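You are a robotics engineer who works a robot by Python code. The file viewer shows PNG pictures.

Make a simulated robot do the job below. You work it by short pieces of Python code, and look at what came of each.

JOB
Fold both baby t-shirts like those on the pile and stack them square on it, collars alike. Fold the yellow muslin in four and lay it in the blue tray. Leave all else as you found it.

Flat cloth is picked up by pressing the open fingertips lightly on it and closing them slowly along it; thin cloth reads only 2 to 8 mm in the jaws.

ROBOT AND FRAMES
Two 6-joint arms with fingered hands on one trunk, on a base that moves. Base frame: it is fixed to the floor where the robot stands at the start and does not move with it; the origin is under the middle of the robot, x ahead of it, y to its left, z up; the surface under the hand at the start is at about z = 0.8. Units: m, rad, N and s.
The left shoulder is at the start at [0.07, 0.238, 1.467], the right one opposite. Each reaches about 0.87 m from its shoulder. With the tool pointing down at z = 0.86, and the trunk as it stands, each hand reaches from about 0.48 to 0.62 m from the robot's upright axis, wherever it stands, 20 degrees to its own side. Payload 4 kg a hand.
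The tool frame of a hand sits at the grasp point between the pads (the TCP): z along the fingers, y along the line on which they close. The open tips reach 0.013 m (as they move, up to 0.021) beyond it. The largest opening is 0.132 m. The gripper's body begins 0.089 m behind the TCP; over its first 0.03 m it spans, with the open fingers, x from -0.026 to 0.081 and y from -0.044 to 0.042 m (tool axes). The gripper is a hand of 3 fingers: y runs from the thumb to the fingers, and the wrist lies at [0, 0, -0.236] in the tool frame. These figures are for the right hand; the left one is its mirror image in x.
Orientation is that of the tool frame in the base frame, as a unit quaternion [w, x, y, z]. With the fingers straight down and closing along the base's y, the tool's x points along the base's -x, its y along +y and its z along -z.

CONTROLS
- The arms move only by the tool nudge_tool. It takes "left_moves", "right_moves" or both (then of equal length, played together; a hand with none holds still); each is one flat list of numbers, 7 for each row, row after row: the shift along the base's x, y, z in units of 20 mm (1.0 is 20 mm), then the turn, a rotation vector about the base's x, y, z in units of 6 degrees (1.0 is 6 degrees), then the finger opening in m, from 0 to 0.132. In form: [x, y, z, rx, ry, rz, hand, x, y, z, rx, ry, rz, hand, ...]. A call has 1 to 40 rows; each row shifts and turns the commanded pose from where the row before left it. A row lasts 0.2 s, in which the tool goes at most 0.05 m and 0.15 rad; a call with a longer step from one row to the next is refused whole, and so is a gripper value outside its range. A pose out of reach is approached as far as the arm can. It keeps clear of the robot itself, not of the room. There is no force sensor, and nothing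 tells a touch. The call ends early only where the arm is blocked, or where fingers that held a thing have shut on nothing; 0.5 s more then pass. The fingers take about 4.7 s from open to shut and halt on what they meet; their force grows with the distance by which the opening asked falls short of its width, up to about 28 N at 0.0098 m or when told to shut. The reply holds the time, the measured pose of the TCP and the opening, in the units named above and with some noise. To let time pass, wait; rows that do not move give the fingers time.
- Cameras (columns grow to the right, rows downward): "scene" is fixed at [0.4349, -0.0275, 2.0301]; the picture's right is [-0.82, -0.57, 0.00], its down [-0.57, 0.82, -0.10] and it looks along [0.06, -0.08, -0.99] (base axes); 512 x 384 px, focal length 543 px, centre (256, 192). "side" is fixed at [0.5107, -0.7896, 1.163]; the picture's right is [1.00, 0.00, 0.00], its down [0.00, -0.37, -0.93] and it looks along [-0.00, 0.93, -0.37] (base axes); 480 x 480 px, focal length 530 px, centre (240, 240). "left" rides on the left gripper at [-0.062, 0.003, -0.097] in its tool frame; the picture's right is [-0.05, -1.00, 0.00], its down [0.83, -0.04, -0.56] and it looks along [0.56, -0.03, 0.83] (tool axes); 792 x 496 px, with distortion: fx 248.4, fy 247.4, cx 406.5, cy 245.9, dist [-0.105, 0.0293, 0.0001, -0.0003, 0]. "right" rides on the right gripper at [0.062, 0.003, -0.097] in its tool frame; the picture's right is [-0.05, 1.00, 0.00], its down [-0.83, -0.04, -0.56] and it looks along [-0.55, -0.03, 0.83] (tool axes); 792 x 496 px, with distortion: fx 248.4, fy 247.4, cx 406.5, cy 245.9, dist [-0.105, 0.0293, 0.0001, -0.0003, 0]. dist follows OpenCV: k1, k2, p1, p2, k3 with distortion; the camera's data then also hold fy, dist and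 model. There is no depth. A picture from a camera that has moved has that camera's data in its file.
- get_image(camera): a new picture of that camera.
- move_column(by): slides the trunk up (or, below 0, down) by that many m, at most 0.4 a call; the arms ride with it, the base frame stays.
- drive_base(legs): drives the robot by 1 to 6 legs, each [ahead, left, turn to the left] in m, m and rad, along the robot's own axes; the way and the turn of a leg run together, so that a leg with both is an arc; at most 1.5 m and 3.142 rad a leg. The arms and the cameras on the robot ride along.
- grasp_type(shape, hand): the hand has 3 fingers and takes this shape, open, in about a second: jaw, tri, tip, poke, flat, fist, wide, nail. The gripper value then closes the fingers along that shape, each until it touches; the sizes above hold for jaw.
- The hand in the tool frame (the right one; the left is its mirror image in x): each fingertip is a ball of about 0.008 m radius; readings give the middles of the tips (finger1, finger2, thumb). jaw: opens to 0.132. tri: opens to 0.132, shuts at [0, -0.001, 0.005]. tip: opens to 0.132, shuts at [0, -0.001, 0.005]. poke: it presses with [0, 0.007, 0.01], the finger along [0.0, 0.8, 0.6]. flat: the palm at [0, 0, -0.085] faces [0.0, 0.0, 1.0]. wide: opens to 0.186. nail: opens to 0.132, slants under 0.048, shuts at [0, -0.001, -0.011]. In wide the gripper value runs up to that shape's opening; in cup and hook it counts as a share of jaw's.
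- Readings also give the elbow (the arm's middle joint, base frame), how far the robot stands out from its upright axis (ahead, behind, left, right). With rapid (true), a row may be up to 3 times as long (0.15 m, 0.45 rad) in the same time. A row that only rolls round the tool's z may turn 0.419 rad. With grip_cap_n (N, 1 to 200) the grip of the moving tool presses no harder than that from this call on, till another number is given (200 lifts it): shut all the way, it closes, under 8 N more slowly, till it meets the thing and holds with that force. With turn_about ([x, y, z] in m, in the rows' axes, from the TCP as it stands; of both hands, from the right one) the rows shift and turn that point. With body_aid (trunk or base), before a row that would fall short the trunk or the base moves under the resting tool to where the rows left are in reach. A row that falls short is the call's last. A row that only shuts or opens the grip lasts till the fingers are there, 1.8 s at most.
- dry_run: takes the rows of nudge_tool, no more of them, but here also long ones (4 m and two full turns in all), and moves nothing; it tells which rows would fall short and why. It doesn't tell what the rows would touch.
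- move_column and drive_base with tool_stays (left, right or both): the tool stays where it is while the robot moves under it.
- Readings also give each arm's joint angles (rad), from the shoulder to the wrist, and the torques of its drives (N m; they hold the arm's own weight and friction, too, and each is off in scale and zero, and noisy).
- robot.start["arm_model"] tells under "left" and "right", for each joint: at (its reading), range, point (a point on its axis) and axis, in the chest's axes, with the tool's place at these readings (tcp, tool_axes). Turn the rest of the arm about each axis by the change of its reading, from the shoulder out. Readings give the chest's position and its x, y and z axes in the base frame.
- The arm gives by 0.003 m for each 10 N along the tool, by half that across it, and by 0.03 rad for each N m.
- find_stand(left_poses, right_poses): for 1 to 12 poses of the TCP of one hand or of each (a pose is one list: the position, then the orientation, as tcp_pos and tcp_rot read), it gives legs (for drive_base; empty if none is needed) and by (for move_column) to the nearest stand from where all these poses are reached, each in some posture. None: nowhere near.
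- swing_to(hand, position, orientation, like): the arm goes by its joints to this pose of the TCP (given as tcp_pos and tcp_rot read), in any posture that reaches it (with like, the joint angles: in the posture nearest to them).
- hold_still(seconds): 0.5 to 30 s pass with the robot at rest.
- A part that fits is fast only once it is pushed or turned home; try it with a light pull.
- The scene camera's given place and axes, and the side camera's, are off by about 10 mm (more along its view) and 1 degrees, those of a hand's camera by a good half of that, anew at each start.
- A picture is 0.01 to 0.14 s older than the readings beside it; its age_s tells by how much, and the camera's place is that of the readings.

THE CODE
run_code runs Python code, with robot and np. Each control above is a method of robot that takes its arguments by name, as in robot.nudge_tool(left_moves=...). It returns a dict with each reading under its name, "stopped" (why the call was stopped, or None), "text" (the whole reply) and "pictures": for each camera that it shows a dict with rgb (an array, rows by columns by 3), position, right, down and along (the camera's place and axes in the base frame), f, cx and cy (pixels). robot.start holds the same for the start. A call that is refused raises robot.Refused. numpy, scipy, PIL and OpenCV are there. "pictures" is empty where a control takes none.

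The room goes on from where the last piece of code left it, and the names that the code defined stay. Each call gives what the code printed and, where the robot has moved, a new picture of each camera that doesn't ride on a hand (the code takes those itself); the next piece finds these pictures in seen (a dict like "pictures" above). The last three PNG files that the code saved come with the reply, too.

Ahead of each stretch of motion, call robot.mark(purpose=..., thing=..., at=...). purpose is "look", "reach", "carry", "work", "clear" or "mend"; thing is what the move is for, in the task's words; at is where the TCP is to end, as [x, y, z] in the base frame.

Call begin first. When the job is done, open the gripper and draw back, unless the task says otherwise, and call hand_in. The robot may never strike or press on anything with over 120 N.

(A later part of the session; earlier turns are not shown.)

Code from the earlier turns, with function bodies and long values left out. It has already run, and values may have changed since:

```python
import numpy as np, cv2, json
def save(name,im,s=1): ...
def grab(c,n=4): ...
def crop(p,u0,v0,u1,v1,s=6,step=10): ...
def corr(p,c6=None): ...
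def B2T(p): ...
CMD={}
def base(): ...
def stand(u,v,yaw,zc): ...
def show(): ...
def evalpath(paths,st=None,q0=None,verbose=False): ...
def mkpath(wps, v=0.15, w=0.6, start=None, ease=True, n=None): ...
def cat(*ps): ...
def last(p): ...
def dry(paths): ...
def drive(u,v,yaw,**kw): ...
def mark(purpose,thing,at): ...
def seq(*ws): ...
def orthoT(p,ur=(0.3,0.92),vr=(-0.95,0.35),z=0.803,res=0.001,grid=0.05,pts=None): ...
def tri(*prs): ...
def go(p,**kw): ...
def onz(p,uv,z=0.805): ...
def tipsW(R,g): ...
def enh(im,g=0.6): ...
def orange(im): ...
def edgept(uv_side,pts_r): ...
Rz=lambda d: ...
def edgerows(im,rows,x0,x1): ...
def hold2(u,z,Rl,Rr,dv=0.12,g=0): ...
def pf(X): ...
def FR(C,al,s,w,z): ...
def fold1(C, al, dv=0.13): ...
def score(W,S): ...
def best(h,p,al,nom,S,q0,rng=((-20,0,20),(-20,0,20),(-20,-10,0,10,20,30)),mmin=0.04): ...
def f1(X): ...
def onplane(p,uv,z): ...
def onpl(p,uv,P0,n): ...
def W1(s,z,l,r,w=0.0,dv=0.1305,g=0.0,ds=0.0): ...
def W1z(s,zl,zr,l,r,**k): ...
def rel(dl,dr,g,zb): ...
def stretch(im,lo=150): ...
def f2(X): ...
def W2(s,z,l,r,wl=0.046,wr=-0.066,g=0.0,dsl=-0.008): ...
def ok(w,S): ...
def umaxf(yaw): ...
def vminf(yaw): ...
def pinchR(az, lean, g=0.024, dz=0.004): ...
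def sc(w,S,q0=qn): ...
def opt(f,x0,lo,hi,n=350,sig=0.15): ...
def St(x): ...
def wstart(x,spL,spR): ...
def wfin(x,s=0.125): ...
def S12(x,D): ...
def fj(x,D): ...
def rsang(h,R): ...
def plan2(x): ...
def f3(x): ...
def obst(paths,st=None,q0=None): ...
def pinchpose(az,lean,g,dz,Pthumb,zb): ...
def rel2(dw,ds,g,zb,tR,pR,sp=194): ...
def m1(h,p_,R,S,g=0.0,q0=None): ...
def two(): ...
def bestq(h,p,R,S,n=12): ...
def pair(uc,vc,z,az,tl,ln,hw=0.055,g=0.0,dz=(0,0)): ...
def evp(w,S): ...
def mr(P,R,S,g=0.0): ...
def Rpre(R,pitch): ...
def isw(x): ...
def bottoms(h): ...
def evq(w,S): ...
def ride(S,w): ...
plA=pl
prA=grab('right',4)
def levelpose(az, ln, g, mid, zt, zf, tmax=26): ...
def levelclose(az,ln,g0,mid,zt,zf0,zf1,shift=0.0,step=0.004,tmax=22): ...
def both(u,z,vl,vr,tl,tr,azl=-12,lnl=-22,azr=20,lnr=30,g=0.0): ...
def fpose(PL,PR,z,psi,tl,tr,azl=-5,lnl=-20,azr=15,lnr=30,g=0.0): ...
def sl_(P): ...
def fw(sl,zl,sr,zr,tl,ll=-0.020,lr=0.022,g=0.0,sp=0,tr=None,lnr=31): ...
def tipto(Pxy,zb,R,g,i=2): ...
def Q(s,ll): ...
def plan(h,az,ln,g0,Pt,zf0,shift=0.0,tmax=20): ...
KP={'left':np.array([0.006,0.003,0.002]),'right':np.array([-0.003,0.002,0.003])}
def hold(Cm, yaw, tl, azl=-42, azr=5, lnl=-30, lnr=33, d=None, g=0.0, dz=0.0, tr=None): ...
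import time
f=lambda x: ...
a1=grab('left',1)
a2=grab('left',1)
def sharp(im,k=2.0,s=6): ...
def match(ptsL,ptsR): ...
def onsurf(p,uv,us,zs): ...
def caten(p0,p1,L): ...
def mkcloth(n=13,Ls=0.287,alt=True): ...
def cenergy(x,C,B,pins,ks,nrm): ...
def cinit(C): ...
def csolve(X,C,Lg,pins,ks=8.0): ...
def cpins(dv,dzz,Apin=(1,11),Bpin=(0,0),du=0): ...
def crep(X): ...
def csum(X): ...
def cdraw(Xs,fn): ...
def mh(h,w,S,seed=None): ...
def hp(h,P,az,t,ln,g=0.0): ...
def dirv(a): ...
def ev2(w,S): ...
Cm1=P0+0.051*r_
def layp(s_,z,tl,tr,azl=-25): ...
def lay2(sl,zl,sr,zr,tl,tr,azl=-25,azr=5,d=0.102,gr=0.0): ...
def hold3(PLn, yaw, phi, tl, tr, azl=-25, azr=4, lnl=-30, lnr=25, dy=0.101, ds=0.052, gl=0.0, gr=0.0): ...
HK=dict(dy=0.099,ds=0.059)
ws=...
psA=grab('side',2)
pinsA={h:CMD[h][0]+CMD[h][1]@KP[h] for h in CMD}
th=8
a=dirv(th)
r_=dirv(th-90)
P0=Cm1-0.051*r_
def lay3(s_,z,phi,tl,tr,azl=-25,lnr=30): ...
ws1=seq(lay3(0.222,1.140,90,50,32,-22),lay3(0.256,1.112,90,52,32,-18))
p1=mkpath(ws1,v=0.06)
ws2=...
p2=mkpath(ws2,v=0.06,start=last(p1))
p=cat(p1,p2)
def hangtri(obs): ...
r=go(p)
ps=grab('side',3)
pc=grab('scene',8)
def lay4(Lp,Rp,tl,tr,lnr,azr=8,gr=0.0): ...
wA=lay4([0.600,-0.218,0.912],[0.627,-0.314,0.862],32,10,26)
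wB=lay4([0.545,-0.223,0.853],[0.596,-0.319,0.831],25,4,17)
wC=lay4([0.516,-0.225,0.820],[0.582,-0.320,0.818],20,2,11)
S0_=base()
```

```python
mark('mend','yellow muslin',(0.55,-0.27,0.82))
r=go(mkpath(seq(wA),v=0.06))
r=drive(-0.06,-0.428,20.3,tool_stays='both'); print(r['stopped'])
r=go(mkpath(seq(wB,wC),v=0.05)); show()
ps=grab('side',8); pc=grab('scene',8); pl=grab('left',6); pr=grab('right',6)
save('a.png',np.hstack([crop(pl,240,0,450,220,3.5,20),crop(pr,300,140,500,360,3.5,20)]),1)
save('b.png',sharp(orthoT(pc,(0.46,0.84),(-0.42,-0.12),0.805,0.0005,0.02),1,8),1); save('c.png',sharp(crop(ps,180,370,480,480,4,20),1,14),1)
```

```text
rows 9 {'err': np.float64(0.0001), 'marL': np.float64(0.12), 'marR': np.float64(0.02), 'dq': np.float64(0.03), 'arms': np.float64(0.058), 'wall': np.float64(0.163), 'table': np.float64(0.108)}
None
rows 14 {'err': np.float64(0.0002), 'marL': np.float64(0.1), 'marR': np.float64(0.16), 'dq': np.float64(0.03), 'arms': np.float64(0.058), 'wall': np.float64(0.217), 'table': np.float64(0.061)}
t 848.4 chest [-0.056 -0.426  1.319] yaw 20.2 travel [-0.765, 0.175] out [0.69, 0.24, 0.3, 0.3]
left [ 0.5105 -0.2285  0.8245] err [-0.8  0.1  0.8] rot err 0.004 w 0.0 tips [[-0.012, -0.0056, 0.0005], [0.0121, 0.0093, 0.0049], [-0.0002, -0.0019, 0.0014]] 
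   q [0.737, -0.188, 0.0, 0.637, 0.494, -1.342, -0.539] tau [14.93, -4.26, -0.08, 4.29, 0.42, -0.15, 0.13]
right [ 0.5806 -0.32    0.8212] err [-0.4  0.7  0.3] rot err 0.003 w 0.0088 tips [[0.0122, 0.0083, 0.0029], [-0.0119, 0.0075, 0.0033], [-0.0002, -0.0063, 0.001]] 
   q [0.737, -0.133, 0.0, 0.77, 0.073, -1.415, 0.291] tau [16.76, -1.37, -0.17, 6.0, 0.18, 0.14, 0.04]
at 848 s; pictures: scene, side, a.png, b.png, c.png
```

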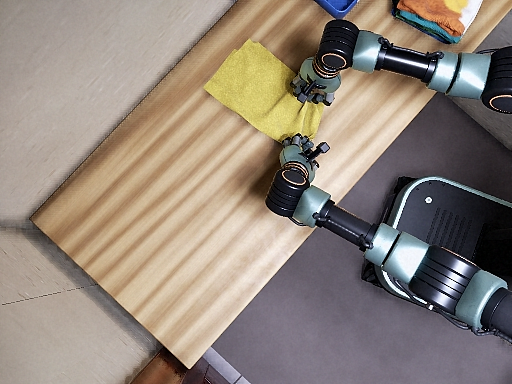

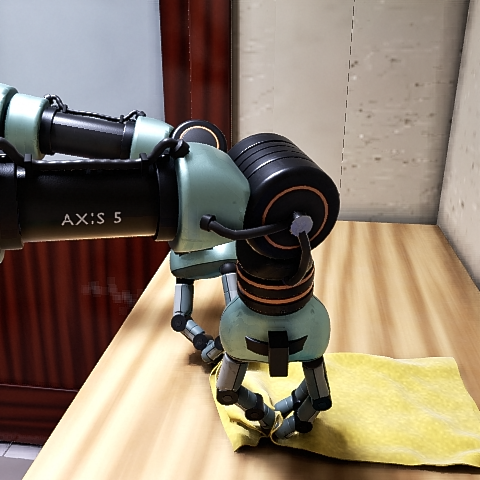

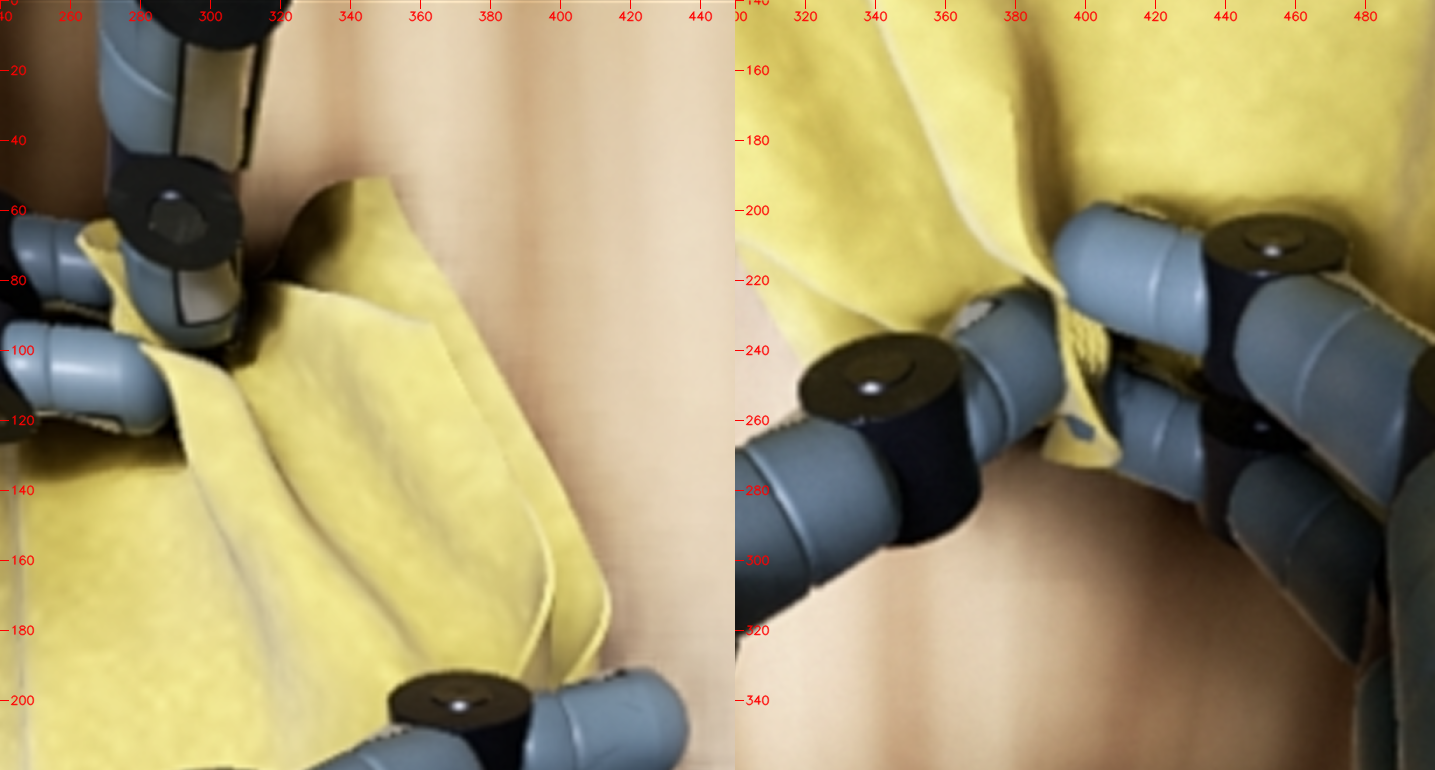

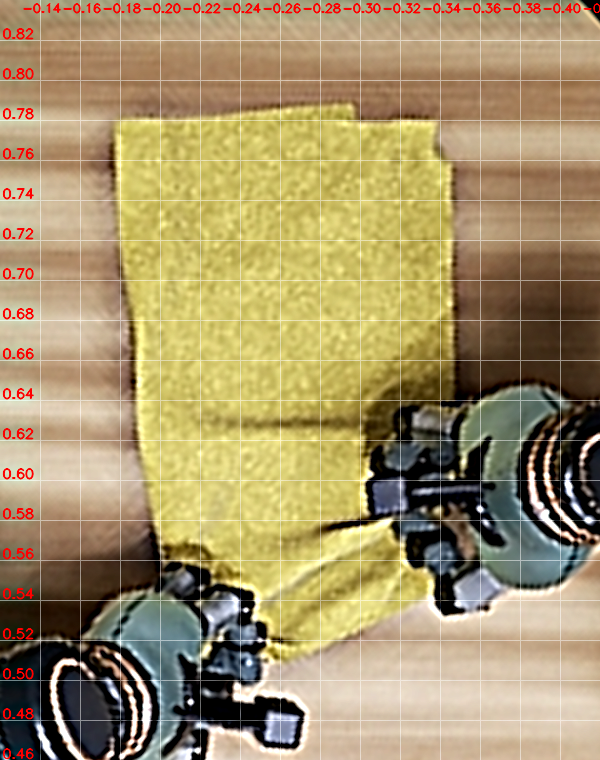

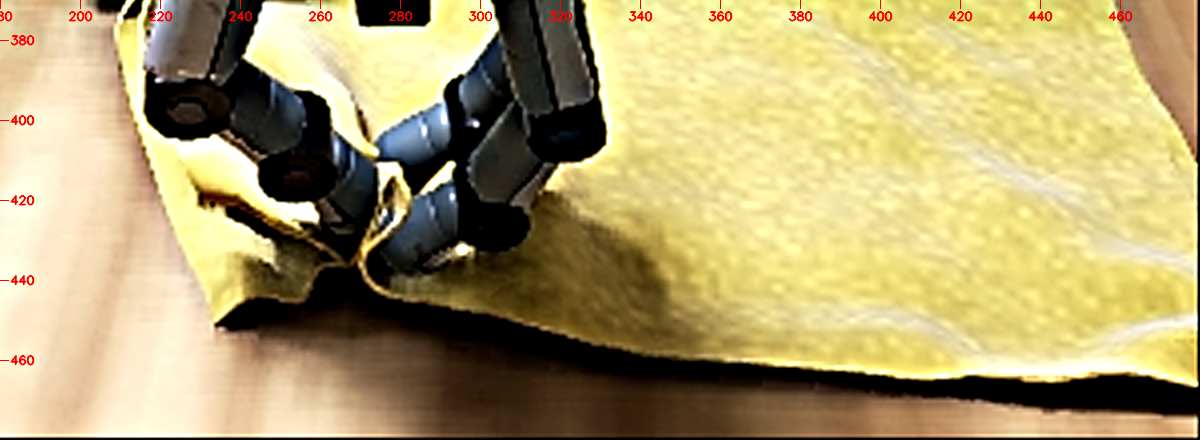

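```python
show()
import inspect
```

```text
t 848.4 chest [-0.056 -0.426  1.319] yaw 20.2 travel [-0.765, 0.175] out [0.69, 0.24, 0.3, 0.3]
left [ 0.5105 -0.2285  0.8245] err [-0.8  0.1  0.8] rot err 0.004 w 0.0 tips [[-0.012, -0.0056, 0.0005], [0.0121, 0.0093, 0.0049], [-0.0002, -0.0019, 0.0014]] 
   q [0.737, -0.188, 0.0, 0.637, 0.494, -1.342, -0.539] tau [14.93, -4.26, -0.08, 4.29, 0.42, -0.15, 0.13]
right [ 0.5806 -0.32    0.8212] err [-0.4  0.7  0.3] rot err 0.003 w 0.0088 tips [[0.0122, 0.0083, 0.0029], [-0.0119, 0.0075, 0.0033], [-0.0002, -0.0063, 0.001]] 
   q [0.737, -0.133, 0.0, 0.77, 0.073, -1.415, 0.291] tau [16.76, -1.37, -0.17, 6.0, 0.18, 0.14, 0.04]
at 848 s; pictures: none, as the robot has not moved
```

```python
P={c:grab(c,4) for c in ('scene','side','left','right')}
save('a.png',np.vstack([P['left']['rgb'],P['right']['rgb']]),1.5)
save('b.png',P['side']['rgb'],2)
save('c.png',orthoT(P['scene'],(0.40,0.90),(-0.55,-0.05),0.805,0.0006))
```

```text
at 848 s; pictures: a.png, b.png, c.png
```

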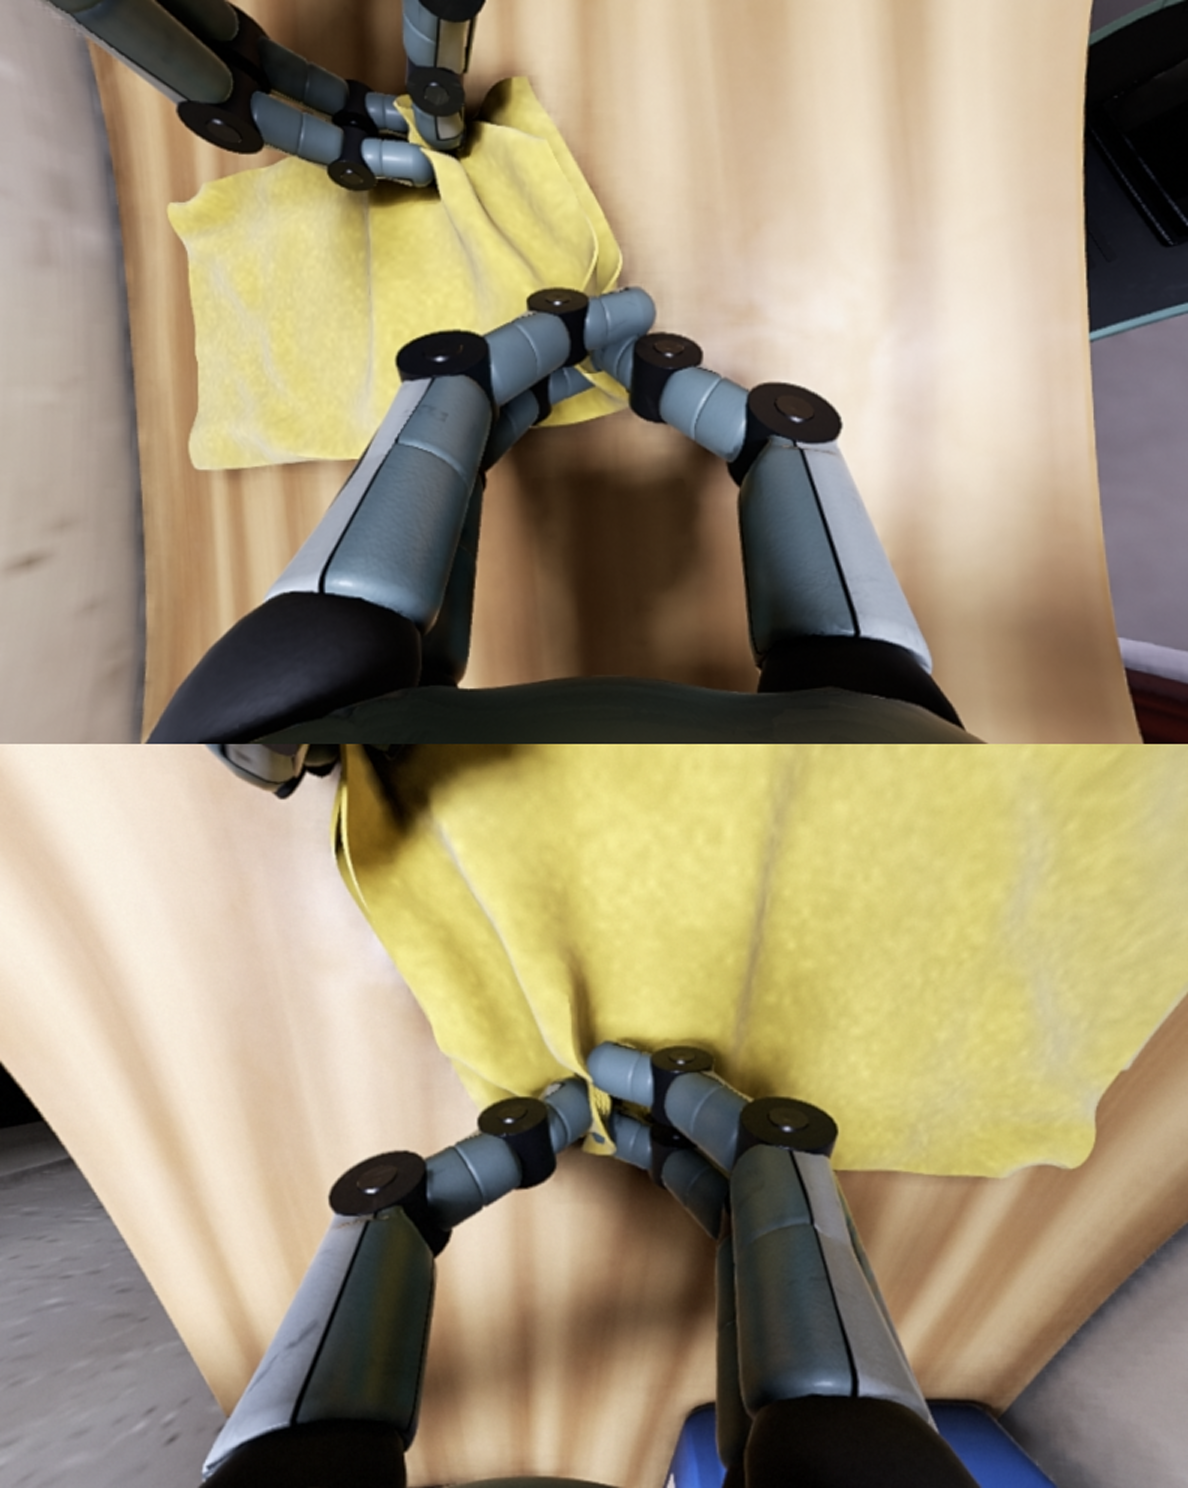

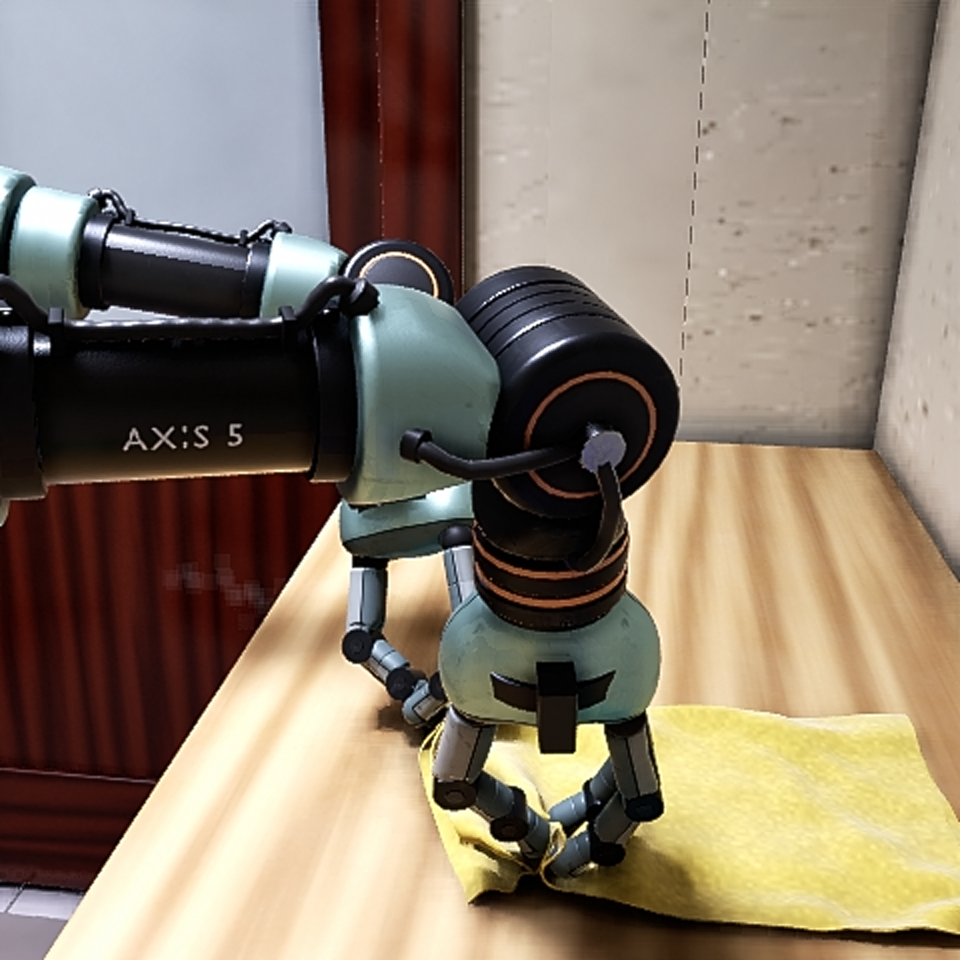

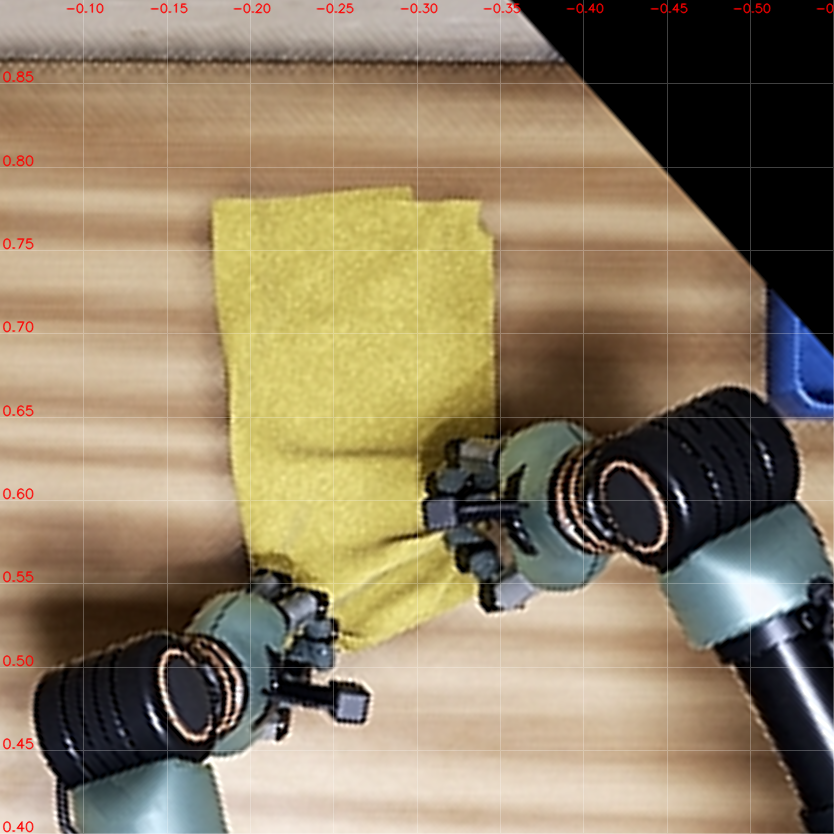

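```python
save('a.png',crop(P['left'],250,30,440,220,6,10))
save('b.png',crop(P['side'],200,350,350,470,8,10))
save('c.png',crop(P['right'],200,60,540,320,3.5,20))
print(bottoms('right'),bottoms('left'))
```

```text
[[ 0.5872 -0.3065  0.8129]
 [ 0.5897 -0.3299  0.808 ]
 [ 0.5744 -0.3209  0.812 ]] [[ 0.5022 -0.2381  0.8205]
 [ 0.5233 -0.2222  0.8092]
 [ 0.5089 -0.2292  0.8149]]
at 848 s; pictures: a.png, b.png, c.png
```

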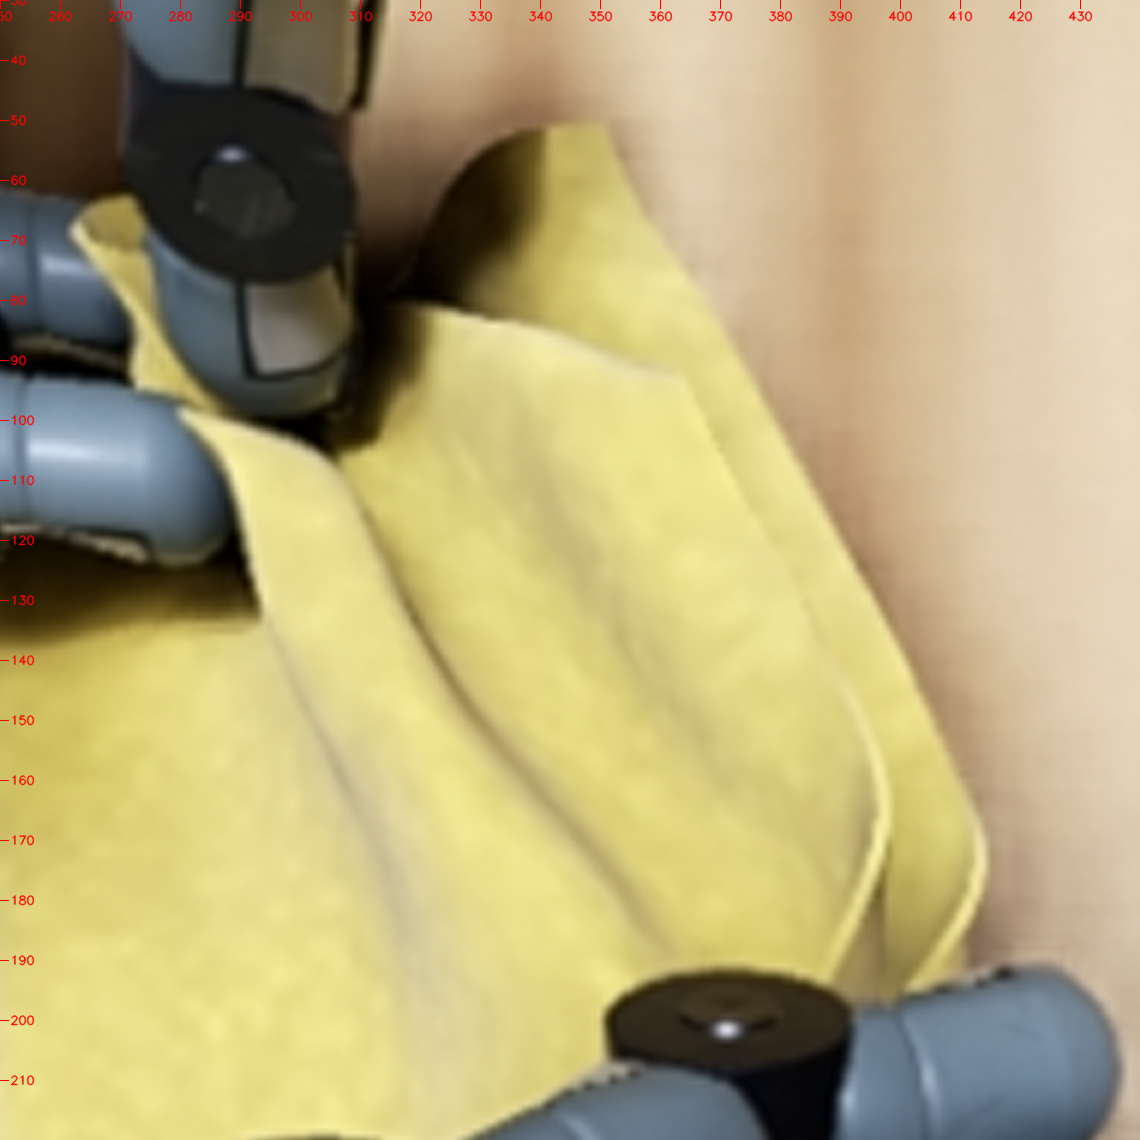

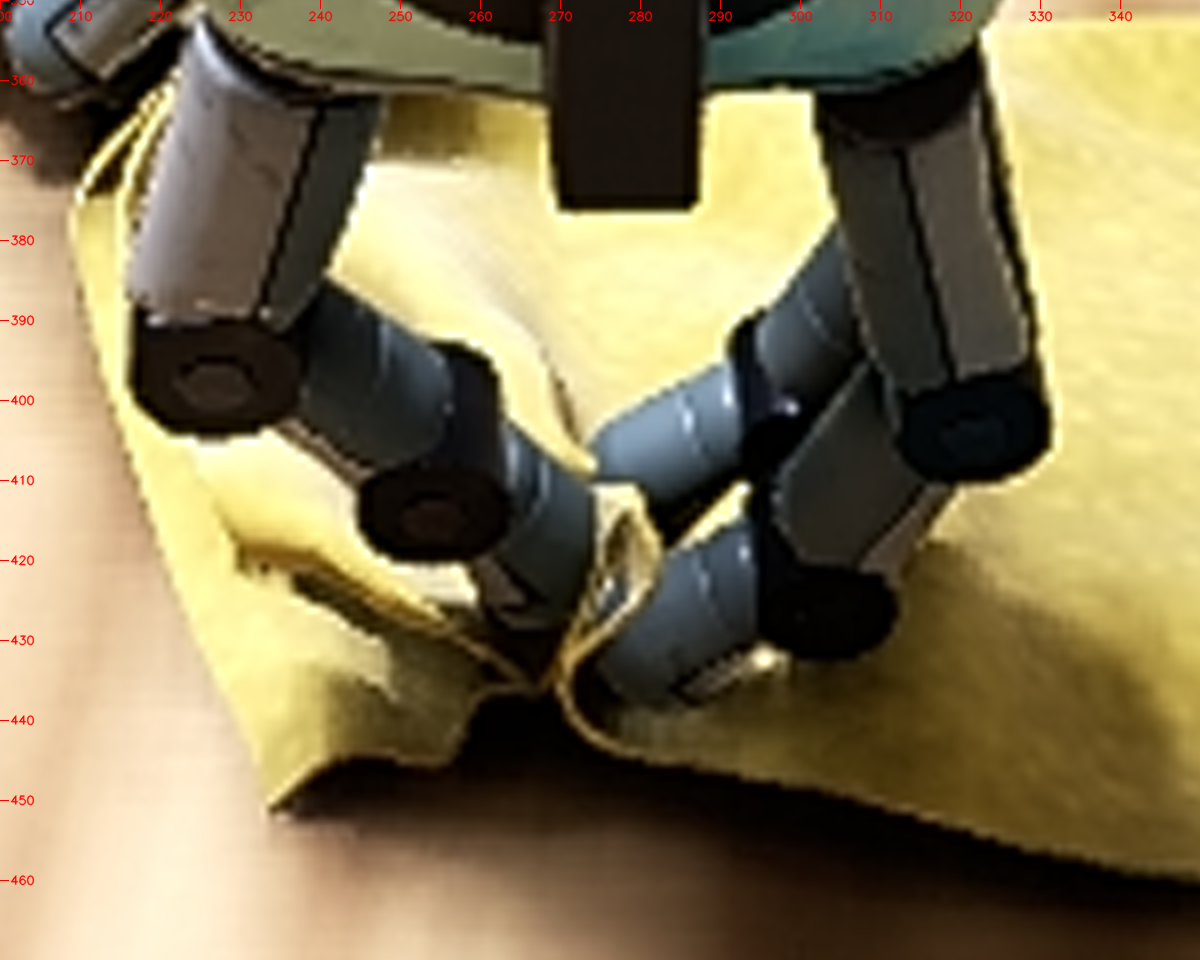

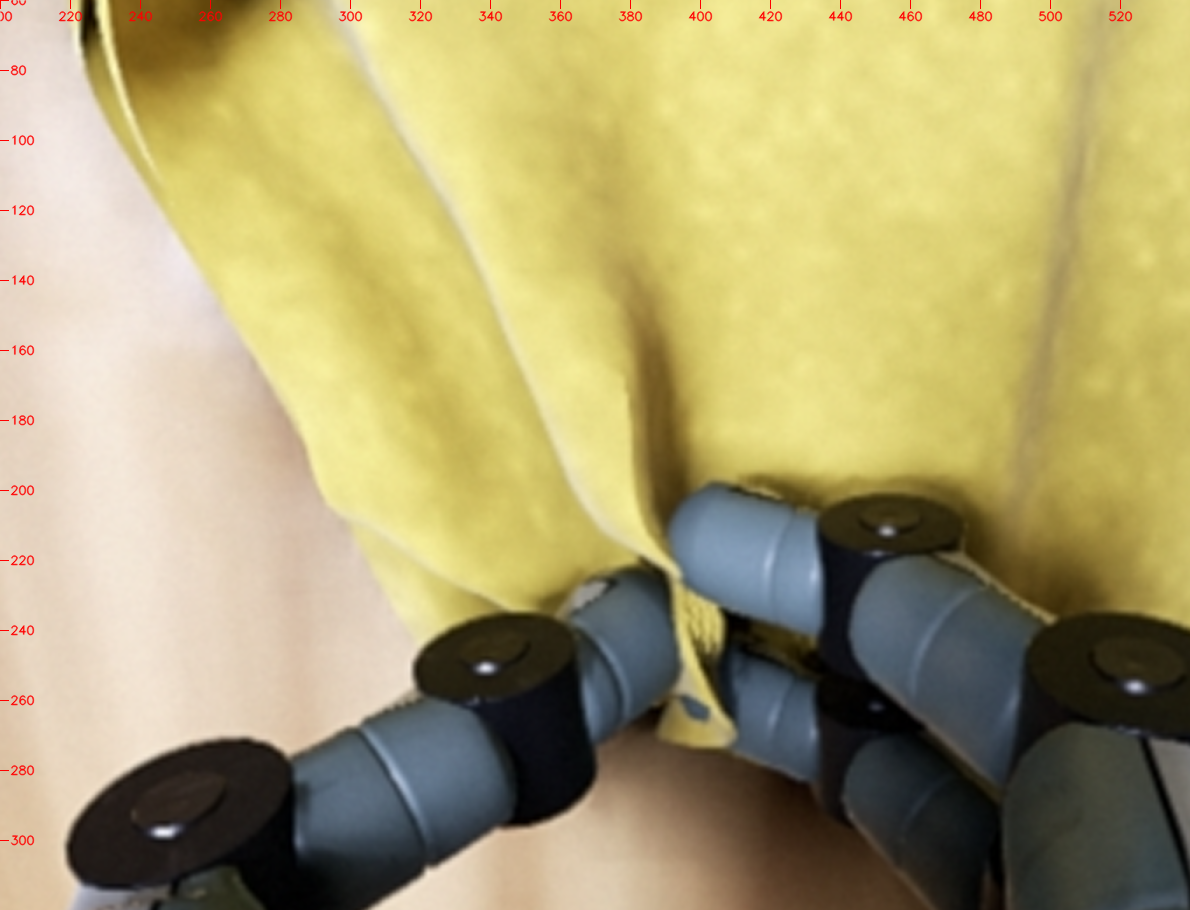

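```python
print('A',tri((P['left'],(364,93)),(P['side'],(230,421)),(P['right'],(293,205))))
print('A lr',tri((P['left'],(364,93)),(P['right'],(293,205))))
print('B',tri((P['left'],(351,50)),(P['side'],(234,451))), onz(P['left'],(351,50),0.802), onz(P['side'],(234,451),0.802))
print('loop top',tri((P['left'],(263,68)),(P['side'],(281,412)),(P['right'],(409,271))))
for uv in [(385,110),(400,140),(413,170)]: print('B edge',f(onz(P['left'],uv,0.803)))
for uv in [(375,115),(390,143),(397,165)]: print('A edge',f(onz(P['left'],uv,0.807)))
```

```text
A (array([ 0.5349, -0.3106,  0.8085]), array([0.0012, 0.0039, 0.0045]))
A lr (array([ 0.5332, -0.3074,  0.8148]), array([0.0002, 0.0002]))
B (array([ 0.5463, -0.3467,  0.8027]), array([0.0004, 0.0004])) [ 0.5462 -0.3474  0.802 ] [ 0.5465 -0.3458  0.802 ]
loop top (array([ 0.5874, -0.3269,  0.8335]), array([0.002 , 0.0012, 0.0016]))
B edge (0.526, -0.302)
B edge (0.518, -0.282)
B edge (0.512, -0.264)
A edge (0.531, -0.298)
A edge (0.523, -0.28)
A edge (0.52, -0.266)
at 848 s; pictures: none, as the robot has not moved
```

```python
Ps=grab('side',16); Pl=grab('left',12)
save('a.png',crop(sharp(Ps['rgb'],0.8,1.0),215,395,300,460,13,10))
save('b.png',crop(enh(Pl['rgb']),255,40,400,150,8,10))
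for uv in [(364,93),(345,86),(320,81)]: print(uv,f(onz(Pl,uv,0.810)))
for uv in [(230,421),(240,420),(255,428),(266,435)]: print(uv,f(onz(Ps,uv,0.810)))
```

```text
(364, 93) (0.535, -0.311)
(345, 86) (0.547, -0.318)
(320, 81) (0.564, -0.326)
(230, 421) (0.539, -0.316)
(240, 420) (0.548, -0.313)
(255, 428) (0.564, -0.322)
(266, 435) (0.574, -0.33)
at 848 s; pictures: a.png, b.png
```

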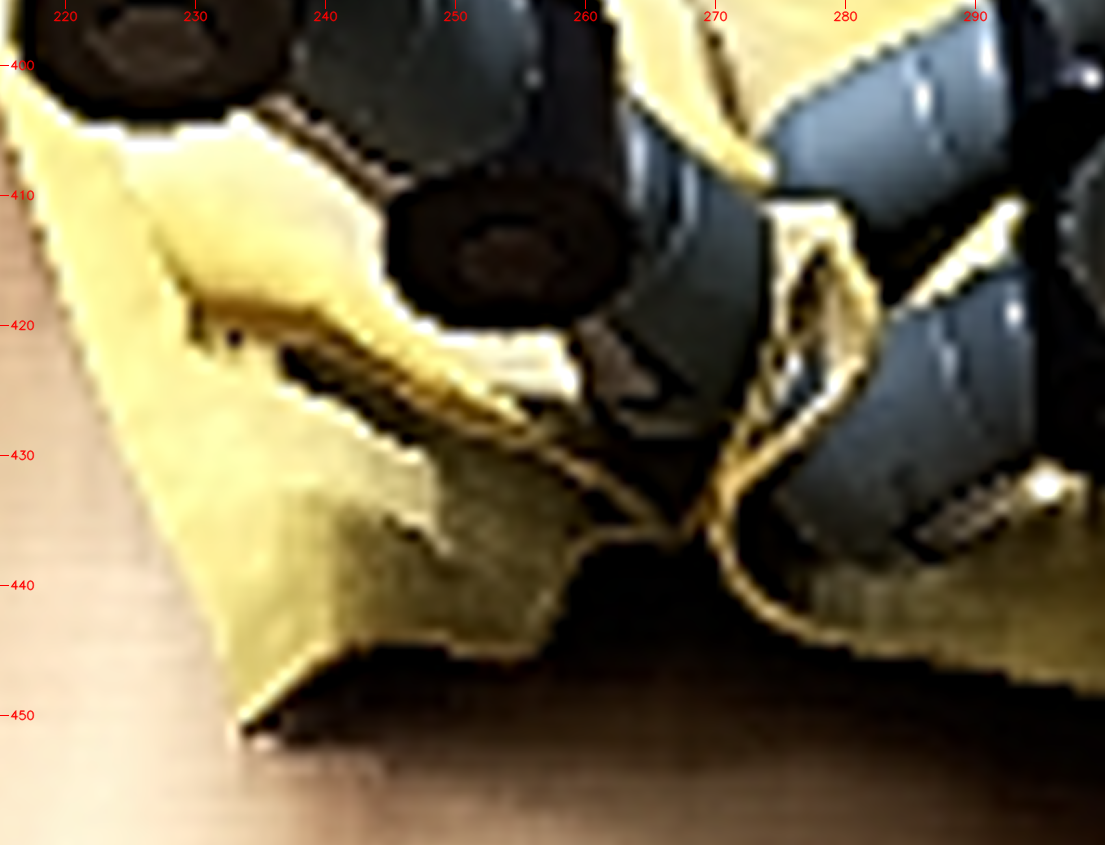

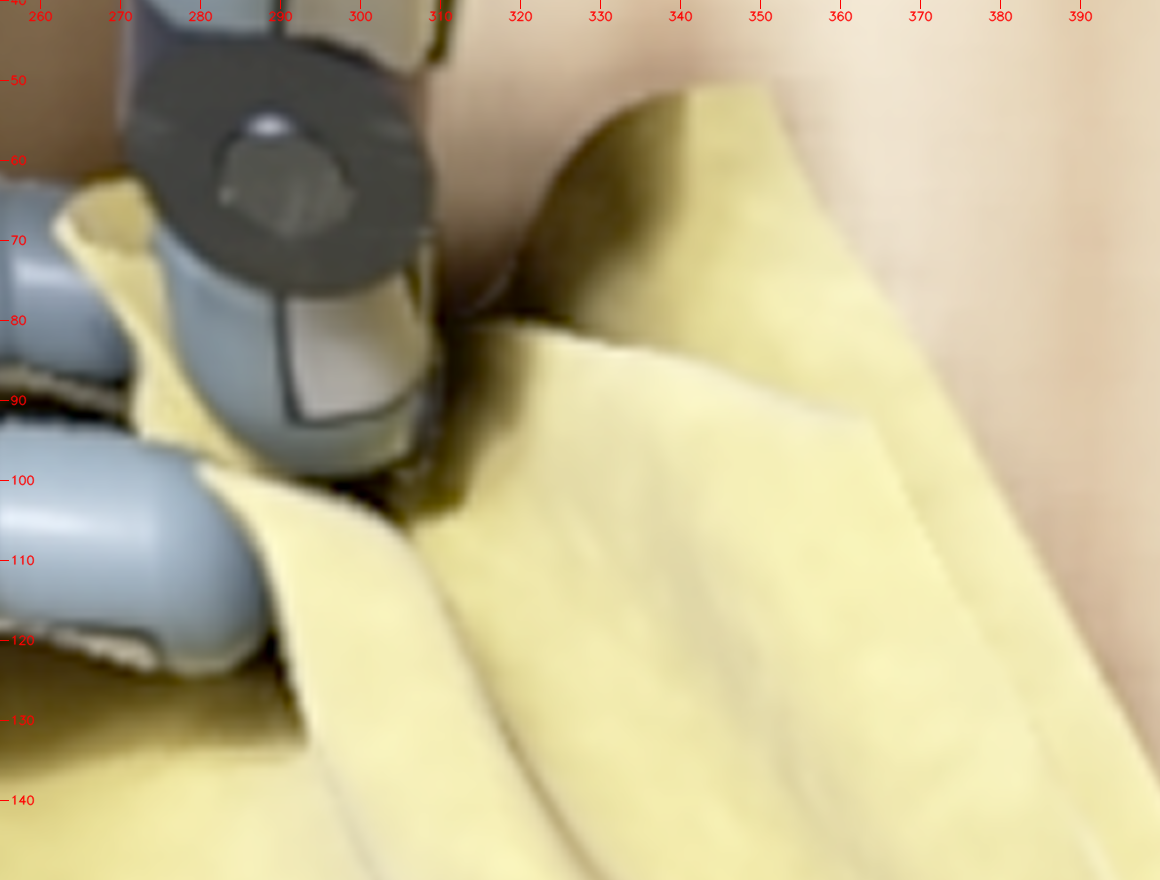

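```python
L=[]
for k,v in list(globals().items()):
    if isinstance(v,dict) and v and all(isinstance(x,dict) and 'rgb' in x for x in v.values()):
        c0=[c for c in ('left','right') if c in v]
        L.append((k,list(v),[np.round(B2T(v[c]['position']),2).tolist() for c in c0]))
    elif isinstance(v,dict) and 'rgb' in v: L.append((k,v.get('cam'),np.round(B2T(v['position']),2).tolist()))
print(len(L))
for x in L[-40:]: print(x)
```

```text
48
('Ps', 'side', [0.6, -0.72, 1.16])
('Pd', 'side', [0.6, -0.72, 1.16])
('pl', 'left', [0.48, -0.23, 0.94])
('PL1', 'left', [0.48, -0.0, 0.97])
('PO', ['scene', 'side', 'left', 'right'], [[0.48, -0.0, 0.97], [0.7, -0.32, 1.11]])
('PR1', 'right', [0.7, -0.32, 1.11])
('PR2', 'right', [0.56, 0.04, 0.96])
('PR3', 'right', [0.54, -0.34, 1.27])
('PL3', 'left', [0.56, 0.13, 0.93])
('PL4', 'left', [0.59, 0.13, 0.86])
('PL5', 'left', [0.62, -0.05, 1.24])
('PR5', 'right', [0.56, -0.42, 1.06])
('pl0', 'left', [0.46, -0.36, 0.94])
('PR6', 'right', [0.61, -0.36, 1.04])
('PF', ['scene', 'side', 'left', 'right'], [[0.46, -0.0, 0.97], [0.34, -0.42, 0.98]])
('PLf', 'left', [0.46, -0.0, 0.97])
('PRf', 'right', [0.34, -0.42, 0.98])
('PLa', 'left', [0.62, -0.23, 0.91])
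('PLb', 'left', [0.45, -0.35, 0.93])
('PsT', 'scene', [0.44, 0.02, 2.03])
('PLT', 'left', [0.45, -0.46, 1.01])
('PRT', 'right', [0.59, -0.77, 1.06])
('PL2', 'left', [0.56, 0.12, 1.01])
('PRa', 'right', [0.63, -0.17, 1.09])
('PRb', 'right', [0.57, -0.3, 1.06])
('PLtray', 'left', [0.67, -0.2, 1.06])
('PRtray', 'right', [0.56, -0.44, 1.07])
('PRc', 'right', [0.51, -0.52, 0.9])
('pc', 'scene', [0.44, 0.02, 2.03])
('pr', 'right', [0.57, -0.28, 0.93])
('ps', 'side', [0.6, -0.72, 1.16])
('pt', 'scene', [0.44, 0.02, 2.03])
('pr0', 'right', [0.55, -0.38, 0.93])
('ps0', 'side', [0.6, -0.72, 1.16])
('plA', 'left', [0.58, -0.35, 1.05])
('prA', 'right', [0.65, -0.4, 1.02])
('a1', 'left', [0.53, -0.53, 1.24])
('a2', 'left', [0.53, -0.53, 1.24])
('Pl', 'left', [0.48, -0.23, 0.94])
('psA', 'side', [0.6, -0.72, 1.16])
at 848 s; pictures: none, as the robot has not moved
```

```python
save('a.png',np.vstack([plA['rgb'],prA['rgb']]),1.5)
save('b.png',np.vstack([a1['rgb'],a2['rgb']]),1.5)
save('c.png',psA['rgb'],2)
```

```text
at 848 s; pictures: a.png, b.png, c.png
```

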